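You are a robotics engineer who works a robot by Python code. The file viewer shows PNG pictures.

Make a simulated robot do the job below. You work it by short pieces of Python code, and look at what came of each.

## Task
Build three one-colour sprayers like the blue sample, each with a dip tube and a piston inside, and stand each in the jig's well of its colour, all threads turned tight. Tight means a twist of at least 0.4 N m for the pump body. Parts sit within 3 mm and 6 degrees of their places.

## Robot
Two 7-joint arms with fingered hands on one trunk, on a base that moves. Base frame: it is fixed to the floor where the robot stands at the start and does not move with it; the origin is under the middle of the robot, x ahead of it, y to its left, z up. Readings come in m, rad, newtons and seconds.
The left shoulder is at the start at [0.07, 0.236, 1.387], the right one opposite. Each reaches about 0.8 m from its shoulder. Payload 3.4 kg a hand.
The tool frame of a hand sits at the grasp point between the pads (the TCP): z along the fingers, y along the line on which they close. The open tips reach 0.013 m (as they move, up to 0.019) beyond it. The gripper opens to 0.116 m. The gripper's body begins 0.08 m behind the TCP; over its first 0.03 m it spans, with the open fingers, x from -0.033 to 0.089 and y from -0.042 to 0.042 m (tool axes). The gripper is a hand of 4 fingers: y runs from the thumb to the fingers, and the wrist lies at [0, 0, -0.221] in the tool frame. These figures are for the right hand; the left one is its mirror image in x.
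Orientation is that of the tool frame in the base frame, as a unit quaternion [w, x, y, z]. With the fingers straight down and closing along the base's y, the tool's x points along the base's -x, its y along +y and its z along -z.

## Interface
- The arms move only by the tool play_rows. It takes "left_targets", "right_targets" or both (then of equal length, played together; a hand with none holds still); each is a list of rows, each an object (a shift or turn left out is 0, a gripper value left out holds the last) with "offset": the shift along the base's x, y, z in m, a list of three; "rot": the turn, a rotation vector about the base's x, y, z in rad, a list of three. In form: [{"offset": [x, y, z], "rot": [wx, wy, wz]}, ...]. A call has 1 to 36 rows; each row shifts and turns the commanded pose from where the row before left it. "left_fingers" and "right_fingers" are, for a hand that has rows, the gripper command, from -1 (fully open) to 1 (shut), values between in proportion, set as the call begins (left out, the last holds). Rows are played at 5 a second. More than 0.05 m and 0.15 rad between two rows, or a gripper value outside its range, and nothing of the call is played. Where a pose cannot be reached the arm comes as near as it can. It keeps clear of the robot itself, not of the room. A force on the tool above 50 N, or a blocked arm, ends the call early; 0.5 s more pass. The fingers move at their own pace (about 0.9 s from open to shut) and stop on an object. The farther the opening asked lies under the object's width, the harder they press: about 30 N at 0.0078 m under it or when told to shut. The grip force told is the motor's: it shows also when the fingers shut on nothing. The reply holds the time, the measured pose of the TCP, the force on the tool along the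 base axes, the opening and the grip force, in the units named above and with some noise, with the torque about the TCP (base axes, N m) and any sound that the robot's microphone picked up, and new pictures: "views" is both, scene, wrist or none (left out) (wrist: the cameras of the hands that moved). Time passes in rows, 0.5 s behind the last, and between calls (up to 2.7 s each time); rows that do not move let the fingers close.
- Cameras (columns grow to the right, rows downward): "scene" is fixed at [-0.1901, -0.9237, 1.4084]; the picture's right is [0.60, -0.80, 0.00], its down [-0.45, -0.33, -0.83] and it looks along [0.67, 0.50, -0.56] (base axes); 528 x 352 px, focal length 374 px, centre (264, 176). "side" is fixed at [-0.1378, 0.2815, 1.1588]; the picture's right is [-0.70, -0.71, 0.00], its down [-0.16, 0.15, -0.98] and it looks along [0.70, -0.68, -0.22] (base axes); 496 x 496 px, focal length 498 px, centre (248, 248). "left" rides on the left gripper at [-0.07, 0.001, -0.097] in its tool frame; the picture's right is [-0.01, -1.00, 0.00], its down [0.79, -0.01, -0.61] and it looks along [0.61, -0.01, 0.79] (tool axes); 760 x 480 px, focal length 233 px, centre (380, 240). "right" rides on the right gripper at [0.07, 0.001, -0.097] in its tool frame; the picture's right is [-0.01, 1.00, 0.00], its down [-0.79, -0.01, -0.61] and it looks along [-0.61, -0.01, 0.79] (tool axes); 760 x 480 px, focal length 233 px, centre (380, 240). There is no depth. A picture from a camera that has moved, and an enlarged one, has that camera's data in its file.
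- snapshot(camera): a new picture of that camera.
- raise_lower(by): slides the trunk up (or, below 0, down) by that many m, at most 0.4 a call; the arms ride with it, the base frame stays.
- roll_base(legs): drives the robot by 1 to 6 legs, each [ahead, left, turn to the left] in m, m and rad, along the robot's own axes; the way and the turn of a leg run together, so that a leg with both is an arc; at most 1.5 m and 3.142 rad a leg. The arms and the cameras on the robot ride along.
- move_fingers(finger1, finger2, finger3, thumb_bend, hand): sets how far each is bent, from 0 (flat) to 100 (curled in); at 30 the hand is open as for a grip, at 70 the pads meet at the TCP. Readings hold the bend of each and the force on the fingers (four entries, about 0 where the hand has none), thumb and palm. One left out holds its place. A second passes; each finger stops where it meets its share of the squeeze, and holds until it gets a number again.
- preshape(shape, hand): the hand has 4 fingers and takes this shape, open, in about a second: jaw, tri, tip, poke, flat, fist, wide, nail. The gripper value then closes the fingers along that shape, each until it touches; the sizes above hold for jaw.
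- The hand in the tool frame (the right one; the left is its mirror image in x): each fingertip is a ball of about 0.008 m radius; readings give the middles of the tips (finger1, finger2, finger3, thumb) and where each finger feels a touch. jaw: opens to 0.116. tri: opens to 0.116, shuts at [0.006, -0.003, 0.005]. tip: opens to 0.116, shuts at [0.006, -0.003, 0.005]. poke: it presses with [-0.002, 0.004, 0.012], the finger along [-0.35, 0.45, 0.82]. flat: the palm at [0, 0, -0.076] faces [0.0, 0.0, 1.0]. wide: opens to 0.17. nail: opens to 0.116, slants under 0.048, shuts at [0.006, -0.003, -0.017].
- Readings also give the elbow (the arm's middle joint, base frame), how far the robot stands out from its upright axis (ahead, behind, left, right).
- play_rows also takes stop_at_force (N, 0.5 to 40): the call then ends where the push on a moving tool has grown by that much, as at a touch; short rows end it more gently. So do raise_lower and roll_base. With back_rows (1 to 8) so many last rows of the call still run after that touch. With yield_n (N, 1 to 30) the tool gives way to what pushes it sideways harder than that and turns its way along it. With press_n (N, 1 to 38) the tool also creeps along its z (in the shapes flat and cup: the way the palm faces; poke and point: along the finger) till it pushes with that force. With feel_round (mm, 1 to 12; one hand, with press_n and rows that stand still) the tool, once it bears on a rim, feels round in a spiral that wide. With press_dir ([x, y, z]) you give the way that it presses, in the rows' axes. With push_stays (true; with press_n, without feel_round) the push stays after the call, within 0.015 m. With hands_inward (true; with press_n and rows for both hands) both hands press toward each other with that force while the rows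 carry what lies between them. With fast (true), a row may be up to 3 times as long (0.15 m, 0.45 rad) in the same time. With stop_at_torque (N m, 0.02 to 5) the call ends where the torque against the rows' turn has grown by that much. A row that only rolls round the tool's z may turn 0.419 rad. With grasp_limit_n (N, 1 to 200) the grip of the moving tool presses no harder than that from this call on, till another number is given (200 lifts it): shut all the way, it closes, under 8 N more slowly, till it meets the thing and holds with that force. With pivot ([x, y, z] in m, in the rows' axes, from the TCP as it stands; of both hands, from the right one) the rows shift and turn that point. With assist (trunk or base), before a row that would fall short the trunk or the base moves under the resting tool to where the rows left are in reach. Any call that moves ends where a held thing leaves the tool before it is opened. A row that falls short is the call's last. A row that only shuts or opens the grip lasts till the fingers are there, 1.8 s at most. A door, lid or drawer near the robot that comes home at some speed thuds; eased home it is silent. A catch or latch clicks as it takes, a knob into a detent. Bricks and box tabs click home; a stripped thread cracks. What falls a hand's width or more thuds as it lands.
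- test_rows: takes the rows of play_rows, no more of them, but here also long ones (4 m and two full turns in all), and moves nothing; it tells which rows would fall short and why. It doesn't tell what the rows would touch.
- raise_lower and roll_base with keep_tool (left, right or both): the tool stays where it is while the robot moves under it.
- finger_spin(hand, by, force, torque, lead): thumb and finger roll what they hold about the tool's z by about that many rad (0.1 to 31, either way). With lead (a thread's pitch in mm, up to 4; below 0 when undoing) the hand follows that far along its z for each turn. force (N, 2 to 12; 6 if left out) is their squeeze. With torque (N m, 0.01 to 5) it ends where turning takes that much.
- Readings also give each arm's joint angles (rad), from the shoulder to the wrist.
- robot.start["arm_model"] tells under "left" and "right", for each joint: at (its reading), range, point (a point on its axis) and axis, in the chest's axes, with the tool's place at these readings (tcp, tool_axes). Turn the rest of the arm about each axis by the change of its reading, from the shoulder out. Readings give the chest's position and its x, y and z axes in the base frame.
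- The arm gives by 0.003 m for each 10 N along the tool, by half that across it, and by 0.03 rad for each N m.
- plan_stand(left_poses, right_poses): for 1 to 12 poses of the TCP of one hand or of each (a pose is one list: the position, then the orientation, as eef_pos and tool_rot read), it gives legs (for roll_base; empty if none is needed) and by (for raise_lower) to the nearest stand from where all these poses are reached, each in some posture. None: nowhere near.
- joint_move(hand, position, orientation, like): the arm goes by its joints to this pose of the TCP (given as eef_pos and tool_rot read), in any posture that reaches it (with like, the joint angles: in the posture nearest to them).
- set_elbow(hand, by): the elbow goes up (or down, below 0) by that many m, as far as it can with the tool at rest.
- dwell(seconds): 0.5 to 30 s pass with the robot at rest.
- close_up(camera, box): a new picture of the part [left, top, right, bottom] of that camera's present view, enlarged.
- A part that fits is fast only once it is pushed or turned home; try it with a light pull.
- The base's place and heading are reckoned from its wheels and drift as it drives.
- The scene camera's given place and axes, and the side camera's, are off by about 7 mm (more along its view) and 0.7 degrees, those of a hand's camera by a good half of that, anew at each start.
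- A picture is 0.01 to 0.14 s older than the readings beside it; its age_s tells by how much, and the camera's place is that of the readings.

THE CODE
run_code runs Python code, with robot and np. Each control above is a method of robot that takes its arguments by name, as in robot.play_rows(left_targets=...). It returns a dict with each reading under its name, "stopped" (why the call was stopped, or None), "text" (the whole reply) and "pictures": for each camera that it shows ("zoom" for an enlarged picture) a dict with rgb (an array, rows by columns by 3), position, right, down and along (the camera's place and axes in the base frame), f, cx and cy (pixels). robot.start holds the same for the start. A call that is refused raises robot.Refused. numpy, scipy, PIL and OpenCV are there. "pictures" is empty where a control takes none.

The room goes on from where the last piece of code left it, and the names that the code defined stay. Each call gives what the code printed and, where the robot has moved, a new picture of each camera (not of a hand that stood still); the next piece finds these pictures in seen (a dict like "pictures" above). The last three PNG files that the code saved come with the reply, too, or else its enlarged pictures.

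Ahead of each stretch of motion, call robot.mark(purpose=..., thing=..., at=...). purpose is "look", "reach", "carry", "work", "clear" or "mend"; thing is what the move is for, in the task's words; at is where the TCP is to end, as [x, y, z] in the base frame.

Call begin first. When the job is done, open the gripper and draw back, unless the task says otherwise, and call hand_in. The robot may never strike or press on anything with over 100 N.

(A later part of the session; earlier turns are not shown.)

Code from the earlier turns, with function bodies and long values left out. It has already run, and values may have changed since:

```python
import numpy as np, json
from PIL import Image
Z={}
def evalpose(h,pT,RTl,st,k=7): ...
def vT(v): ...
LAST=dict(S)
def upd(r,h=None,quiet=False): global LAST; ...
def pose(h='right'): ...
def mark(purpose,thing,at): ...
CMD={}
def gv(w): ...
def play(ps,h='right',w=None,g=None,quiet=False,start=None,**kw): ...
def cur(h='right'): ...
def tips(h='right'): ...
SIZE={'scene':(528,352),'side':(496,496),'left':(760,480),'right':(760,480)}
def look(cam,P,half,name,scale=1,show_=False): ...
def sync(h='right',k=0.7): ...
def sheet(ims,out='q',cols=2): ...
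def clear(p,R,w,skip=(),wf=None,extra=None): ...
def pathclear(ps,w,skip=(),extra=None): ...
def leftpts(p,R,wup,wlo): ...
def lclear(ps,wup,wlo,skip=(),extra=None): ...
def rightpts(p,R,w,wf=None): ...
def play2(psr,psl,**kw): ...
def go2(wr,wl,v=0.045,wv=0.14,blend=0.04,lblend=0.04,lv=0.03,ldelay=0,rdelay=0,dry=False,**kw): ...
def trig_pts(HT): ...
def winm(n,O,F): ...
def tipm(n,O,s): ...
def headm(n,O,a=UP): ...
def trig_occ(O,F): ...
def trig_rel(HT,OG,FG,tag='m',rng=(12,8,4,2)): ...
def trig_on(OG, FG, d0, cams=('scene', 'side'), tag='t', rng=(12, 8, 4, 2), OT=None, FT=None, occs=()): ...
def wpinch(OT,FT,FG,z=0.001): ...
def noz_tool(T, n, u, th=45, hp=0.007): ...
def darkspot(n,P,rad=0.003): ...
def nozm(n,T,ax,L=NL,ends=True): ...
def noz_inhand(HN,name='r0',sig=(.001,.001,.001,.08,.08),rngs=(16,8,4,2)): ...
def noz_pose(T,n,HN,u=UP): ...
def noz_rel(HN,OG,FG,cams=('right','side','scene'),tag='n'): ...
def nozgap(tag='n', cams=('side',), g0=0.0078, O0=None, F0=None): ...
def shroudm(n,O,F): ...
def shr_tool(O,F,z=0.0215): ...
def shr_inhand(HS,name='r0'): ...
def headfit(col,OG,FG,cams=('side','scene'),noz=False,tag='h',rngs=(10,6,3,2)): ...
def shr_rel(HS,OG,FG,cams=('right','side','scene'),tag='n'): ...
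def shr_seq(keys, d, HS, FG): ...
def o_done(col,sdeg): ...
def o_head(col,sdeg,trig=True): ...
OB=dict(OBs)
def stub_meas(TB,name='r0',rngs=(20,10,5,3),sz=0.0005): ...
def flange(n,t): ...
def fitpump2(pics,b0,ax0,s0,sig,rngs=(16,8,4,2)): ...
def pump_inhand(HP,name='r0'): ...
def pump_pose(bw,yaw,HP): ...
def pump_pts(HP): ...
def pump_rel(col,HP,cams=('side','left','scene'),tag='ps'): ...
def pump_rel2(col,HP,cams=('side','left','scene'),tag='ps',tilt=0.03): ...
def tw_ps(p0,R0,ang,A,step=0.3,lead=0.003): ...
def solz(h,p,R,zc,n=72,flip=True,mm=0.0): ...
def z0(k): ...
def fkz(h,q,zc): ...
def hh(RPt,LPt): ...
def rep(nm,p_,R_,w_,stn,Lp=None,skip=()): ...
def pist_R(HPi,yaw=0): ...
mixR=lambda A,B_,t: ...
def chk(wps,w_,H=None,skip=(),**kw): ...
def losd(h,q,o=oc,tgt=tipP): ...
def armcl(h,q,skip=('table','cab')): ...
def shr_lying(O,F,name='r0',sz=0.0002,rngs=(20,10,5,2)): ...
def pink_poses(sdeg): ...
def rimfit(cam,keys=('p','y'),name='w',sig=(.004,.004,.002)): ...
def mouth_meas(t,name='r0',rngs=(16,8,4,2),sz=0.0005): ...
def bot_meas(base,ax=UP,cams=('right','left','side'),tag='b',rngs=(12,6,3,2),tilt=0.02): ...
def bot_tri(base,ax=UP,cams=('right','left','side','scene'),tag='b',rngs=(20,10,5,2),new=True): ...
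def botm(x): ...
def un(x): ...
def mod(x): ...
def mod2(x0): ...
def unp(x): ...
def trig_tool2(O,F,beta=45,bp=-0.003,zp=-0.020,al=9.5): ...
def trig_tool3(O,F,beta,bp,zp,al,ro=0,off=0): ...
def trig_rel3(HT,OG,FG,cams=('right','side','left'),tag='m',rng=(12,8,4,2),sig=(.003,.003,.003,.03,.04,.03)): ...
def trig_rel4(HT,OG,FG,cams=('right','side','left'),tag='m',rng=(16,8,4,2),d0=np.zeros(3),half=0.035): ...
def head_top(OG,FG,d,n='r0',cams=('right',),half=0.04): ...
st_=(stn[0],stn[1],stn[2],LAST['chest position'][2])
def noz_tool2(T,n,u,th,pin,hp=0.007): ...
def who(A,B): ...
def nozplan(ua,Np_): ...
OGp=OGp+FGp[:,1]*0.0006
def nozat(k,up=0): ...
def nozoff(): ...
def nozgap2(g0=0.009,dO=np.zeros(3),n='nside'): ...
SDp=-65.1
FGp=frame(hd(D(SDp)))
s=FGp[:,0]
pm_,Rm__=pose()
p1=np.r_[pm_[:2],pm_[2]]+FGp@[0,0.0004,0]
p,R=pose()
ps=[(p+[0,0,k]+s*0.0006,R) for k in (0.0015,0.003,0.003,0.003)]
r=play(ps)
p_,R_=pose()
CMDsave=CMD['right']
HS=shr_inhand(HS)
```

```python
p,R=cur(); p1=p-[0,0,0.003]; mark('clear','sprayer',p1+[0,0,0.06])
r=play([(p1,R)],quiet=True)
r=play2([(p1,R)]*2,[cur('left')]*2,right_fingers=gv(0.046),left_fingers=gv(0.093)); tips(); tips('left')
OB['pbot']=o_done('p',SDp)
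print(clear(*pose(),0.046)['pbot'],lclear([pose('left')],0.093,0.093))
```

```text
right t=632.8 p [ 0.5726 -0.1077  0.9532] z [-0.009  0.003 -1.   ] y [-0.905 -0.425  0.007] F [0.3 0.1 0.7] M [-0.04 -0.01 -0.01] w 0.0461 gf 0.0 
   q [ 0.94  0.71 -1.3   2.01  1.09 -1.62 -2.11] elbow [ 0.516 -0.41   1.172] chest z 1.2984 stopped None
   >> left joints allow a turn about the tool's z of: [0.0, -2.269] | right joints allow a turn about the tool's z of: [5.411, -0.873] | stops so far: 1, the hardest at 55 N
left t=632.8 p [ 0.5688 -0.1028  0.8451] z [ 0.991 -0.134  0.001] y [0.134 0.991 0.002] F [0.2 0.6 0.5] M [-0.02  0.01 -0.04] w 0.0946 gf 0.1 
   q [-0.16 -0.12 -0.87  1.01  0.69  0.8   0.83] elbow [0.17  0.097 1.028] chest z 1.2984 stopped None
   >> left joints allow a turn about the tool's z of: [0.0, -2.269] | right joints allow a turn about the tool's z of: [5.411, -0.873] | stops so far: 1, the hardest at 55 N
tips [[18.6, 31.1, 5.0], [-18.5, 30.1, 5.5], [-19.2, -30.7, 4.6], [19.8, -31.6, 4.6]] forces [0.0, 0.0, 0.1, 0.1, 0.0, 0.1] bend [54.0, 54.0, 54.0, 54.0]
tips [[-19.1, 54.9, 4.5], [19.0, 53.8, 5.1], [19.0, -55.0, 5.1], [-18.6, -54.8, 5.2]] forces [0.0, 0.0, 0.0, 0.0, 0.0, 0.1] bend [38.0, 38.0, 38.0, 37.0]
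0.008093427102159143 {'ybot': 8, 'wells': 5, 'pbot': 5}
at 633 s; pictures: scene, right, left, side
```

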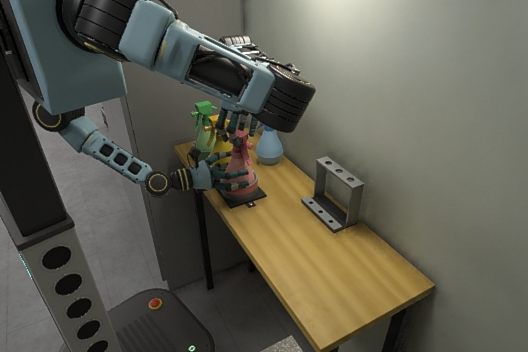

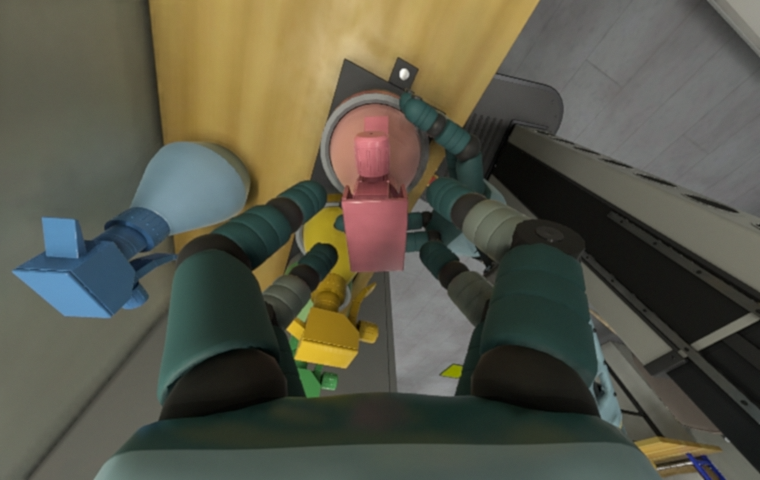

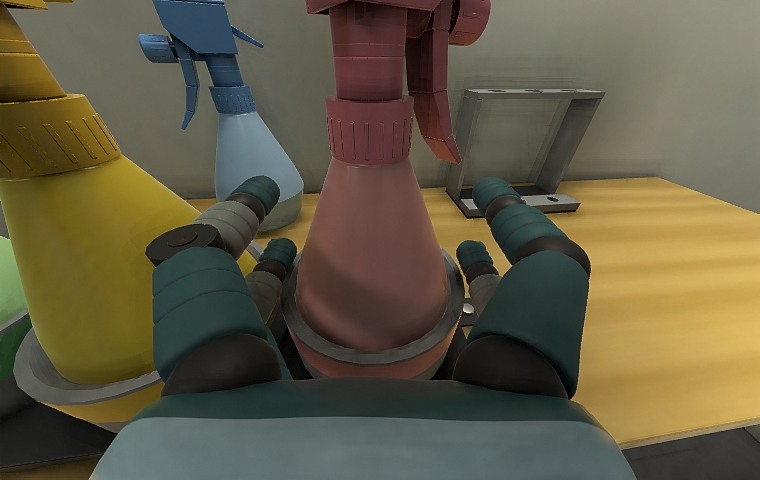

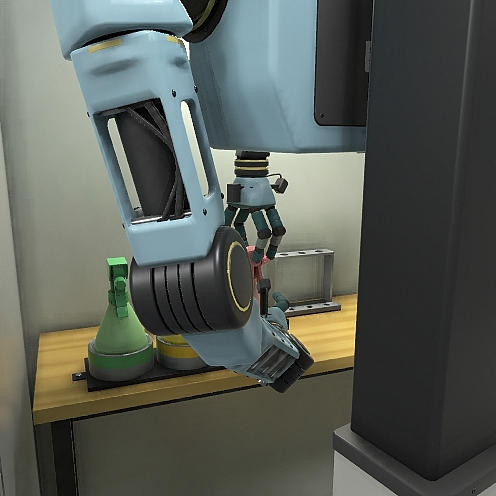

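```python
sync(); sync('left'); p,R=cur(); pl,Rl=cur('left')
wr=[(p+[0,0,0.05],R),(np.array([0.60,-0.27,1.0]),R)]
wl=[(pl-Rl[:,2]*0.10,Rl),(pl-Rl[:,2]*0.165+[0,0.02,0.035],Rl)]
a,bl=go2(wr,wl,blend=0.02,lblend=0.03,lv=0.03,v=0.04,dry=True)
print(pathclear(a,0.046),lclear(bl,0.093,0.093),[round(float(evalpose('right',x,y,st_)[0]),2) for x,y in a],[round(float(evalpose('left',x,y,st_)[0]),2) for x,y in bl])
for q_ in a[:4]: print(np.round(q_[0]-p,3),pathclear([q_],0.046))
```

```text
9 every row is in reach
left fingertips at the last pose, as now bent (base frame): [[0.378, -0.179, 0.899], [0.377, -0.18, 0.861], [0.32, -0.273, 0.862], [0.32, -0.273, 0.9]]
right fingertips at the last pose, as now bent (base frame): [[0.407, -0.514, 0.995], [0.406, -0.476, 0.996], [0.468, -0.475, 0.996], [0.47, -0.513, 0.995]]
{'pbot': 9} {'ybot': 9, 'wells': 5, 'pbot': 6} [0.49, 0.46, 0.4, 0.35, 0.33, 0.32, 0.33, 0.33, 0.33] [0.43, 0.47, 0.52, 0.56, 0.62, 0.7, 0.75, 0.77, 0.76]
[0.    0.    0.015] {'pbot': 9}
[ 0.    -0.003  0.042] {'pbot': 28}
[ 0.006 -0.037  0.049] {}
[ 0.012 -0.074  0.048] {}
at 633 s; pictures: scene, side
```

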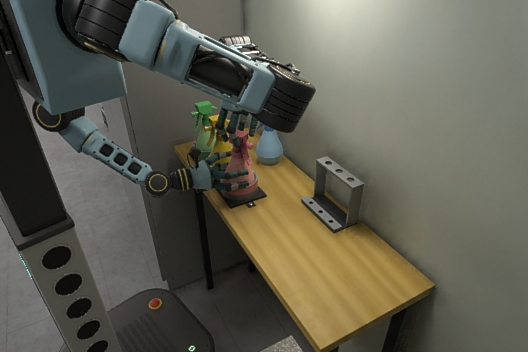

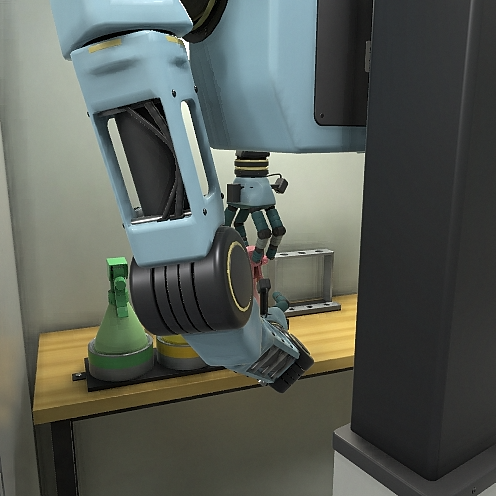

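```python
print(pathclear(a,0.116),min(hh(rightpts(*a[i],0.116),leftpts(*bl[i],0.093,0.093)) for i in range(len(a))))
mark('clear','sprayer',wr[-1][0])
r=go2(wr,wl,blend=0.02,lblend=0.03,lv=0.03,v=0.04,right_fingers=-1); sync(); sync('left')
ims=[]
for cam in ('scene','left','right','side'):
    look(cam,np.array([0.59,0.012,0.875]),0.16,'f'+cam); ims.append(Image.fromarray(Z['f'+cam]['rgb']).resize((790,int(790*SIZE[cam][1]/SIZE[cam][0]))))
sheet(ims,'q',2)
```

```text
{} 55.951980091248366
right t=635.8 p [ 0.6018 -0.2691  1.0014] z [-0.007  0.011 -1.   ] y [-0.905 -0.425  0.001] F [ 0.3 -0.5 -0.6] M [ 0.   -0.01 -0.01] w 0.1147 gf 0.0 
   q [ 0.9   1.29 -1.11  2.2   1.33 -1.51 -2.47] elbow [ 0.444 -0.53   1.246] chest z 1.2984 stopped None
   >> left joints allow a turn about the tool's z of: [1.92, -2.443] | right joints allow a turn about the tool's z of: [5.411, -0.524] | stops so far: 1, the hardest at 55 N
left t=635.8 p [ 0.4059 -0.0634  0.8804] z [ 0.991 -0.136  0.   ] y [0.136 0.991 0.   ] F [ 0.  -0.1 -0.2] M [-0.04 -0.04 -0.01] w 0.0946 gf 0.1 
   q [-0.6   0.23 -0.92  1.52  0.64  0.89  0.75] elbow [0.039 0.163 1.066] chest z 1.2984 stopped None
   >> left joints allow a turn about the tool's z of: [1.92, -2.443] | right joints allow a turn about the tool's z of: [5.411, -0.524] | stops so far: 1, the hardest at 55 N
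    right err mm [1.8 0.9 1.4] [ 0.008 -0.003  0.002]
    left err mm [ 0.7 -2.1  0.3] [ 0.     0.001 -0.006]
at 636 s; pictures: scene, right, left, side, q.png
```

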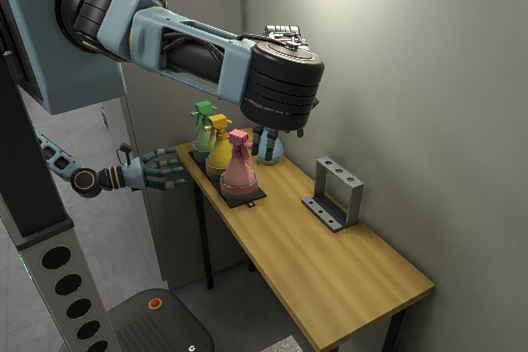

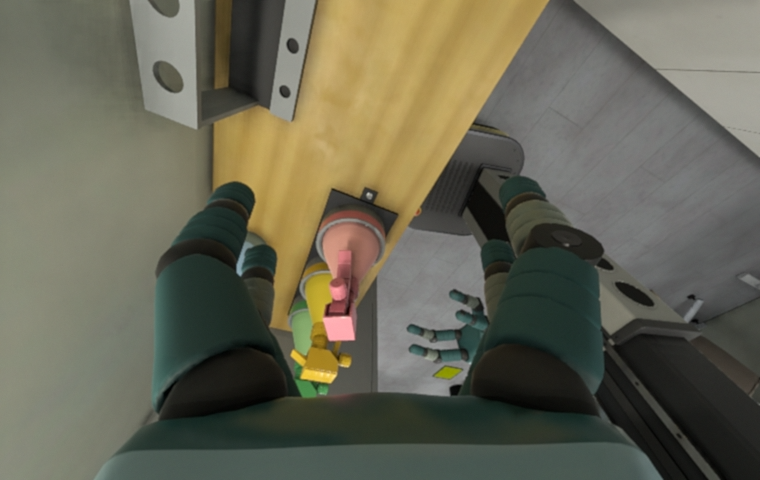

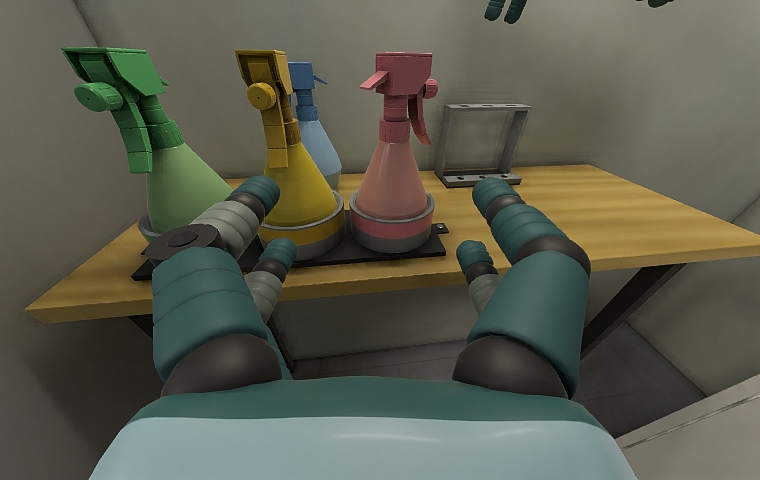

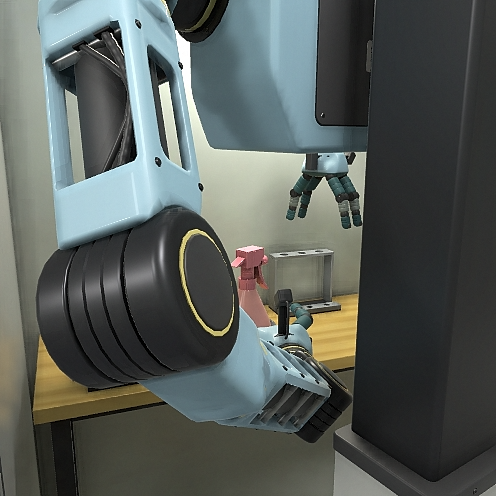

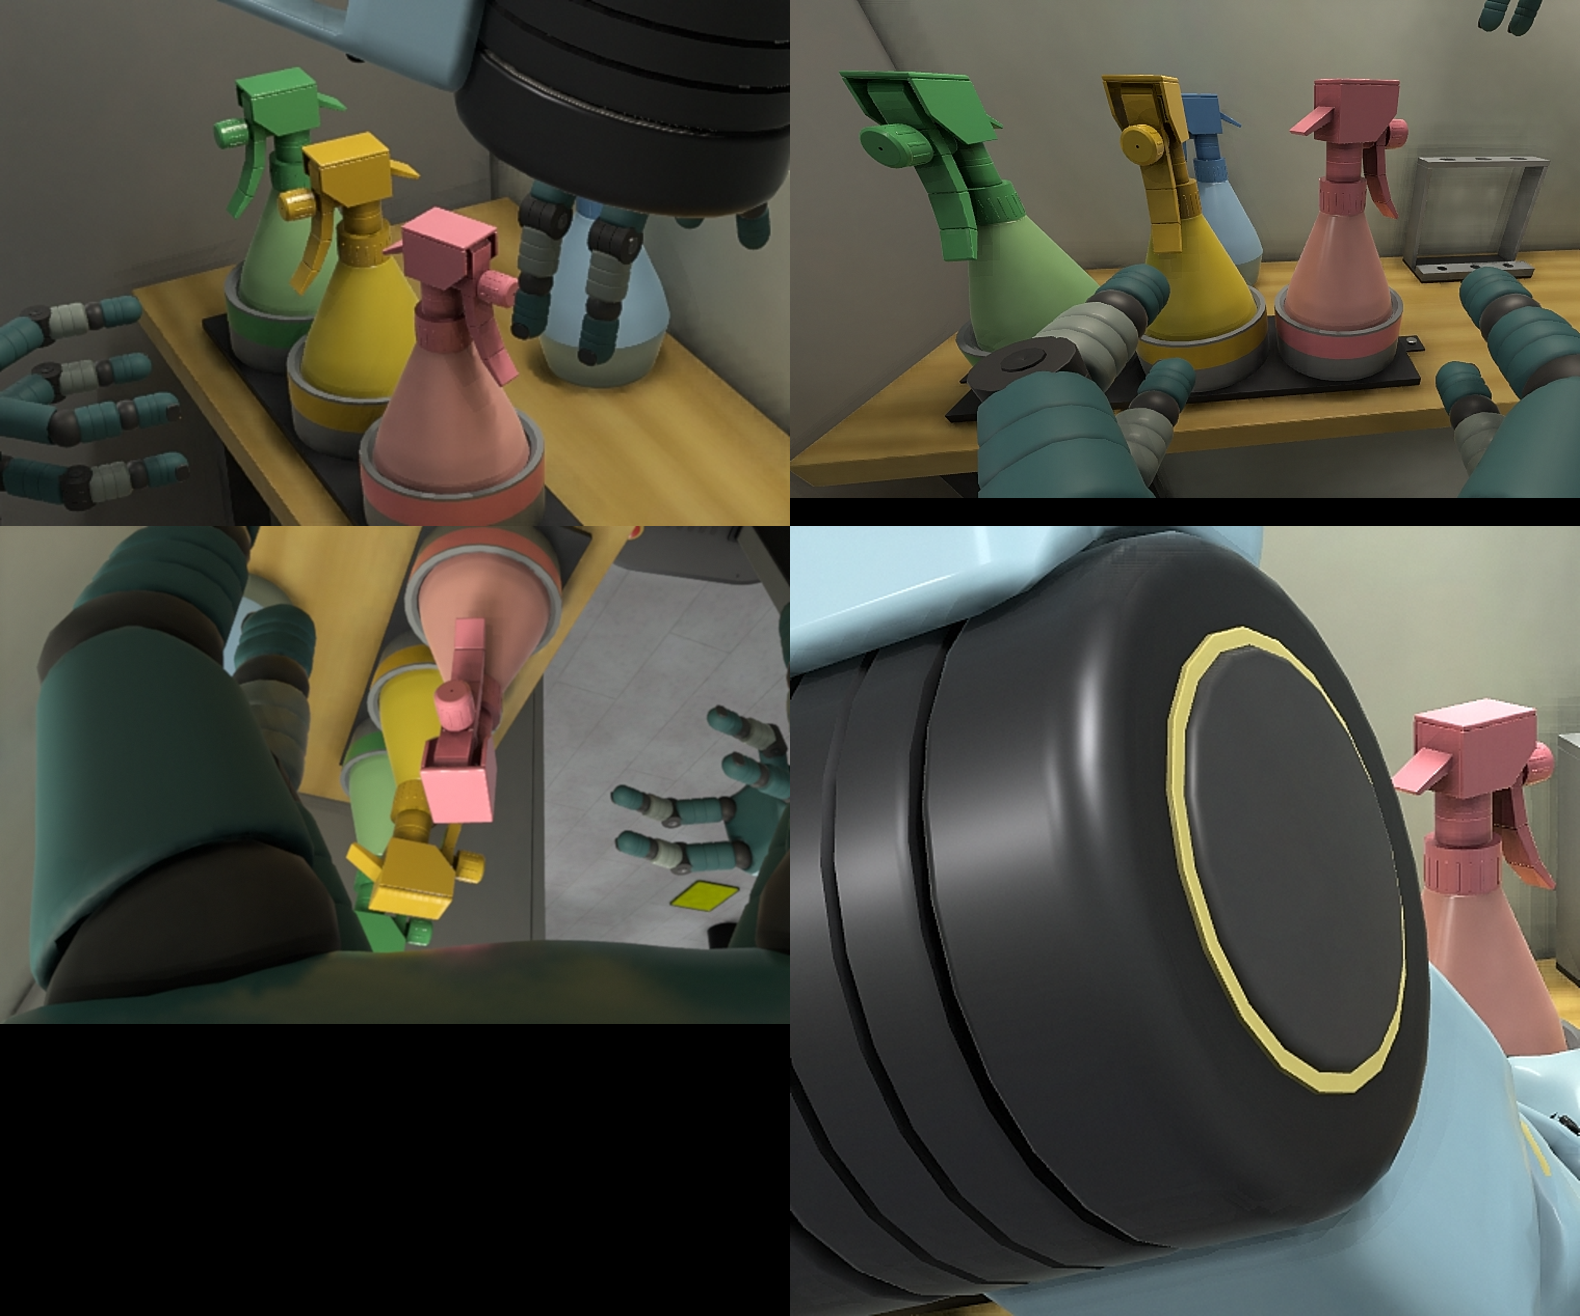

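```python
from PIL import Image
import numpy as np
ims=[]
for cam in ["scene","side","left","right"]:
    r=robot.snapshot(camera=cam)
    p=r["pictures"]
    k=list(p.keys())[0]
    ims.append(Image.fromarray(np.asarray(p[k]["rgb"]).astype(np.uint8)))
print(r["text"][:2500])
a=ims[0].resize((1056,704),Image.LANCZOS); a.save("final_scene.png")
b=ims[1].resize((992,992),Image.LANCZOS); b.save("final_side.png")
W=Image.new("RGB",(760,960)); W.paste(ims[2],(0,0)); W.paste(ims[3],(0,480)); W.save("final_hands.png")
```

```text
taken
at 636 s; pictures: final_scene.png, final_side.png, final_hands.png
```

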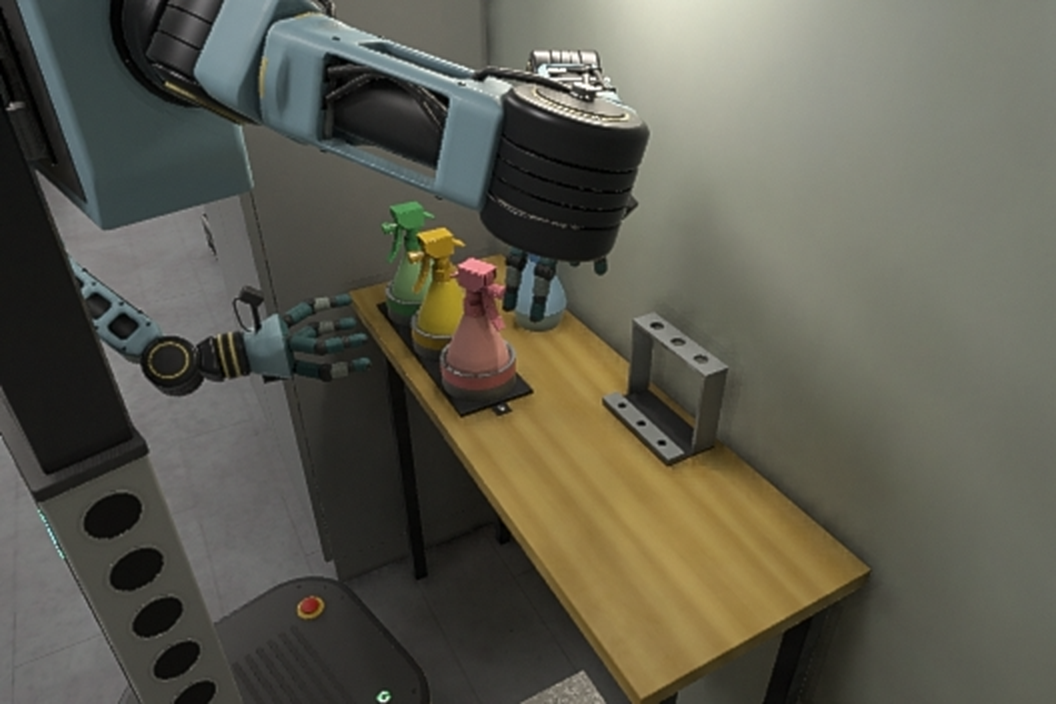

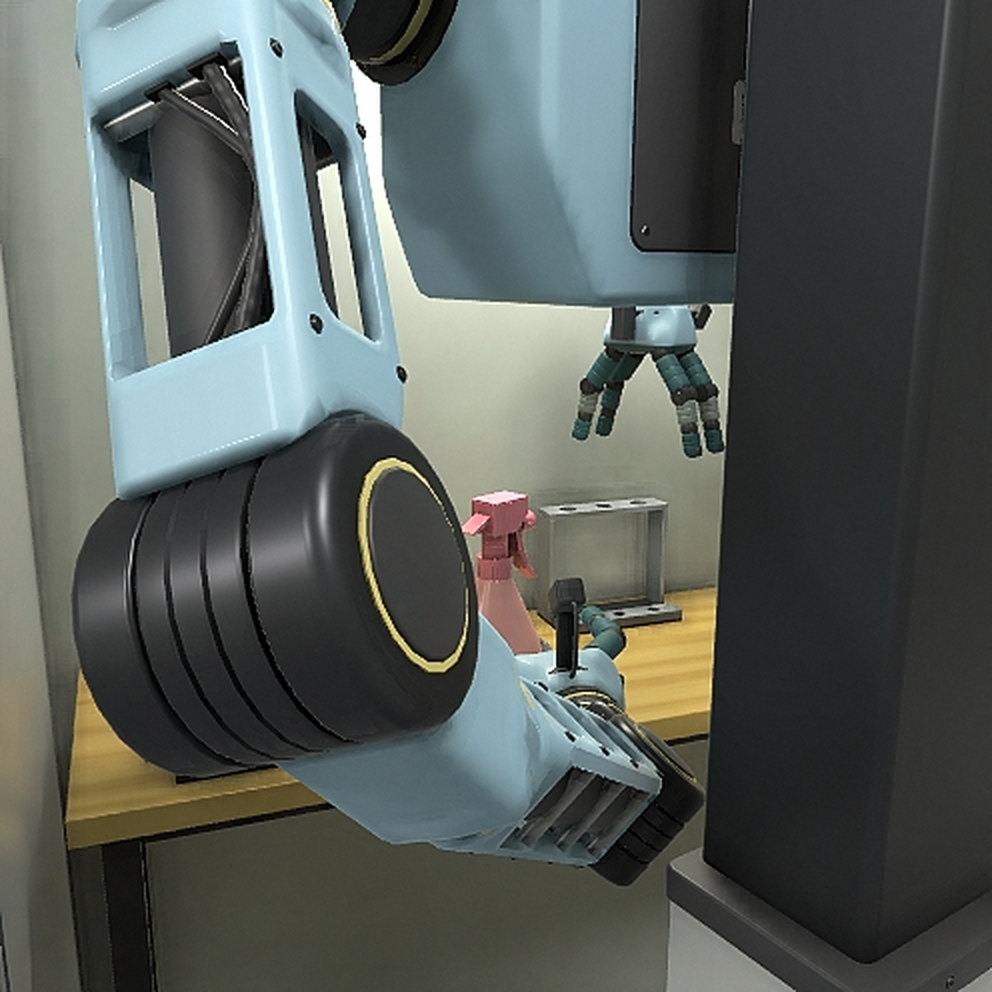

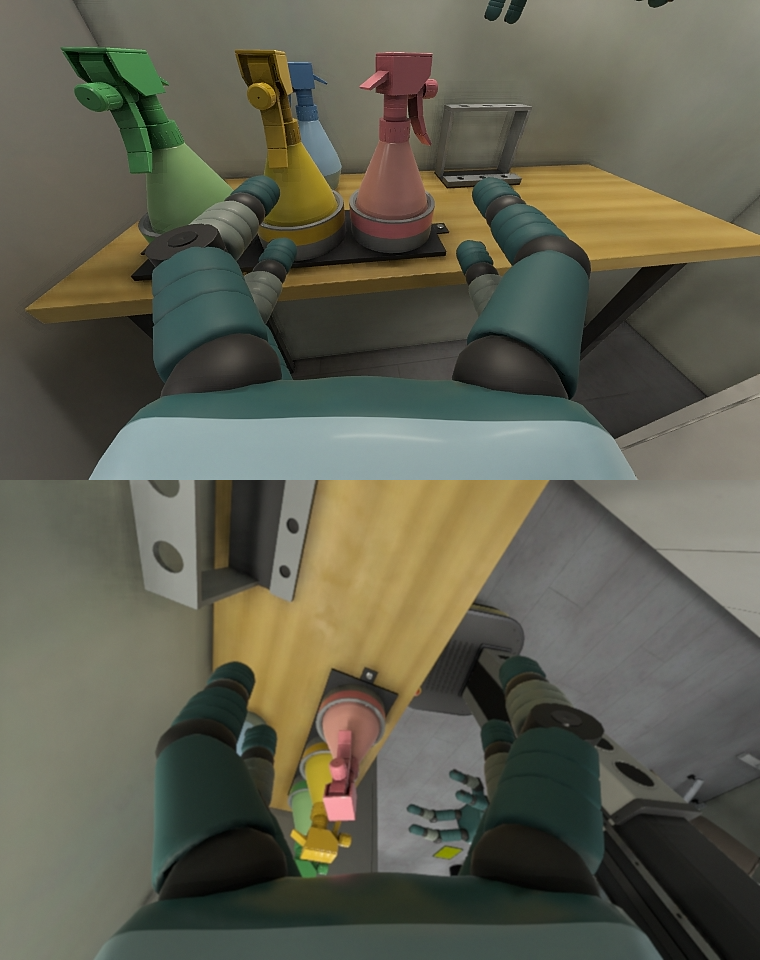

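Request:
hand_in()

```text
Handed in.
```

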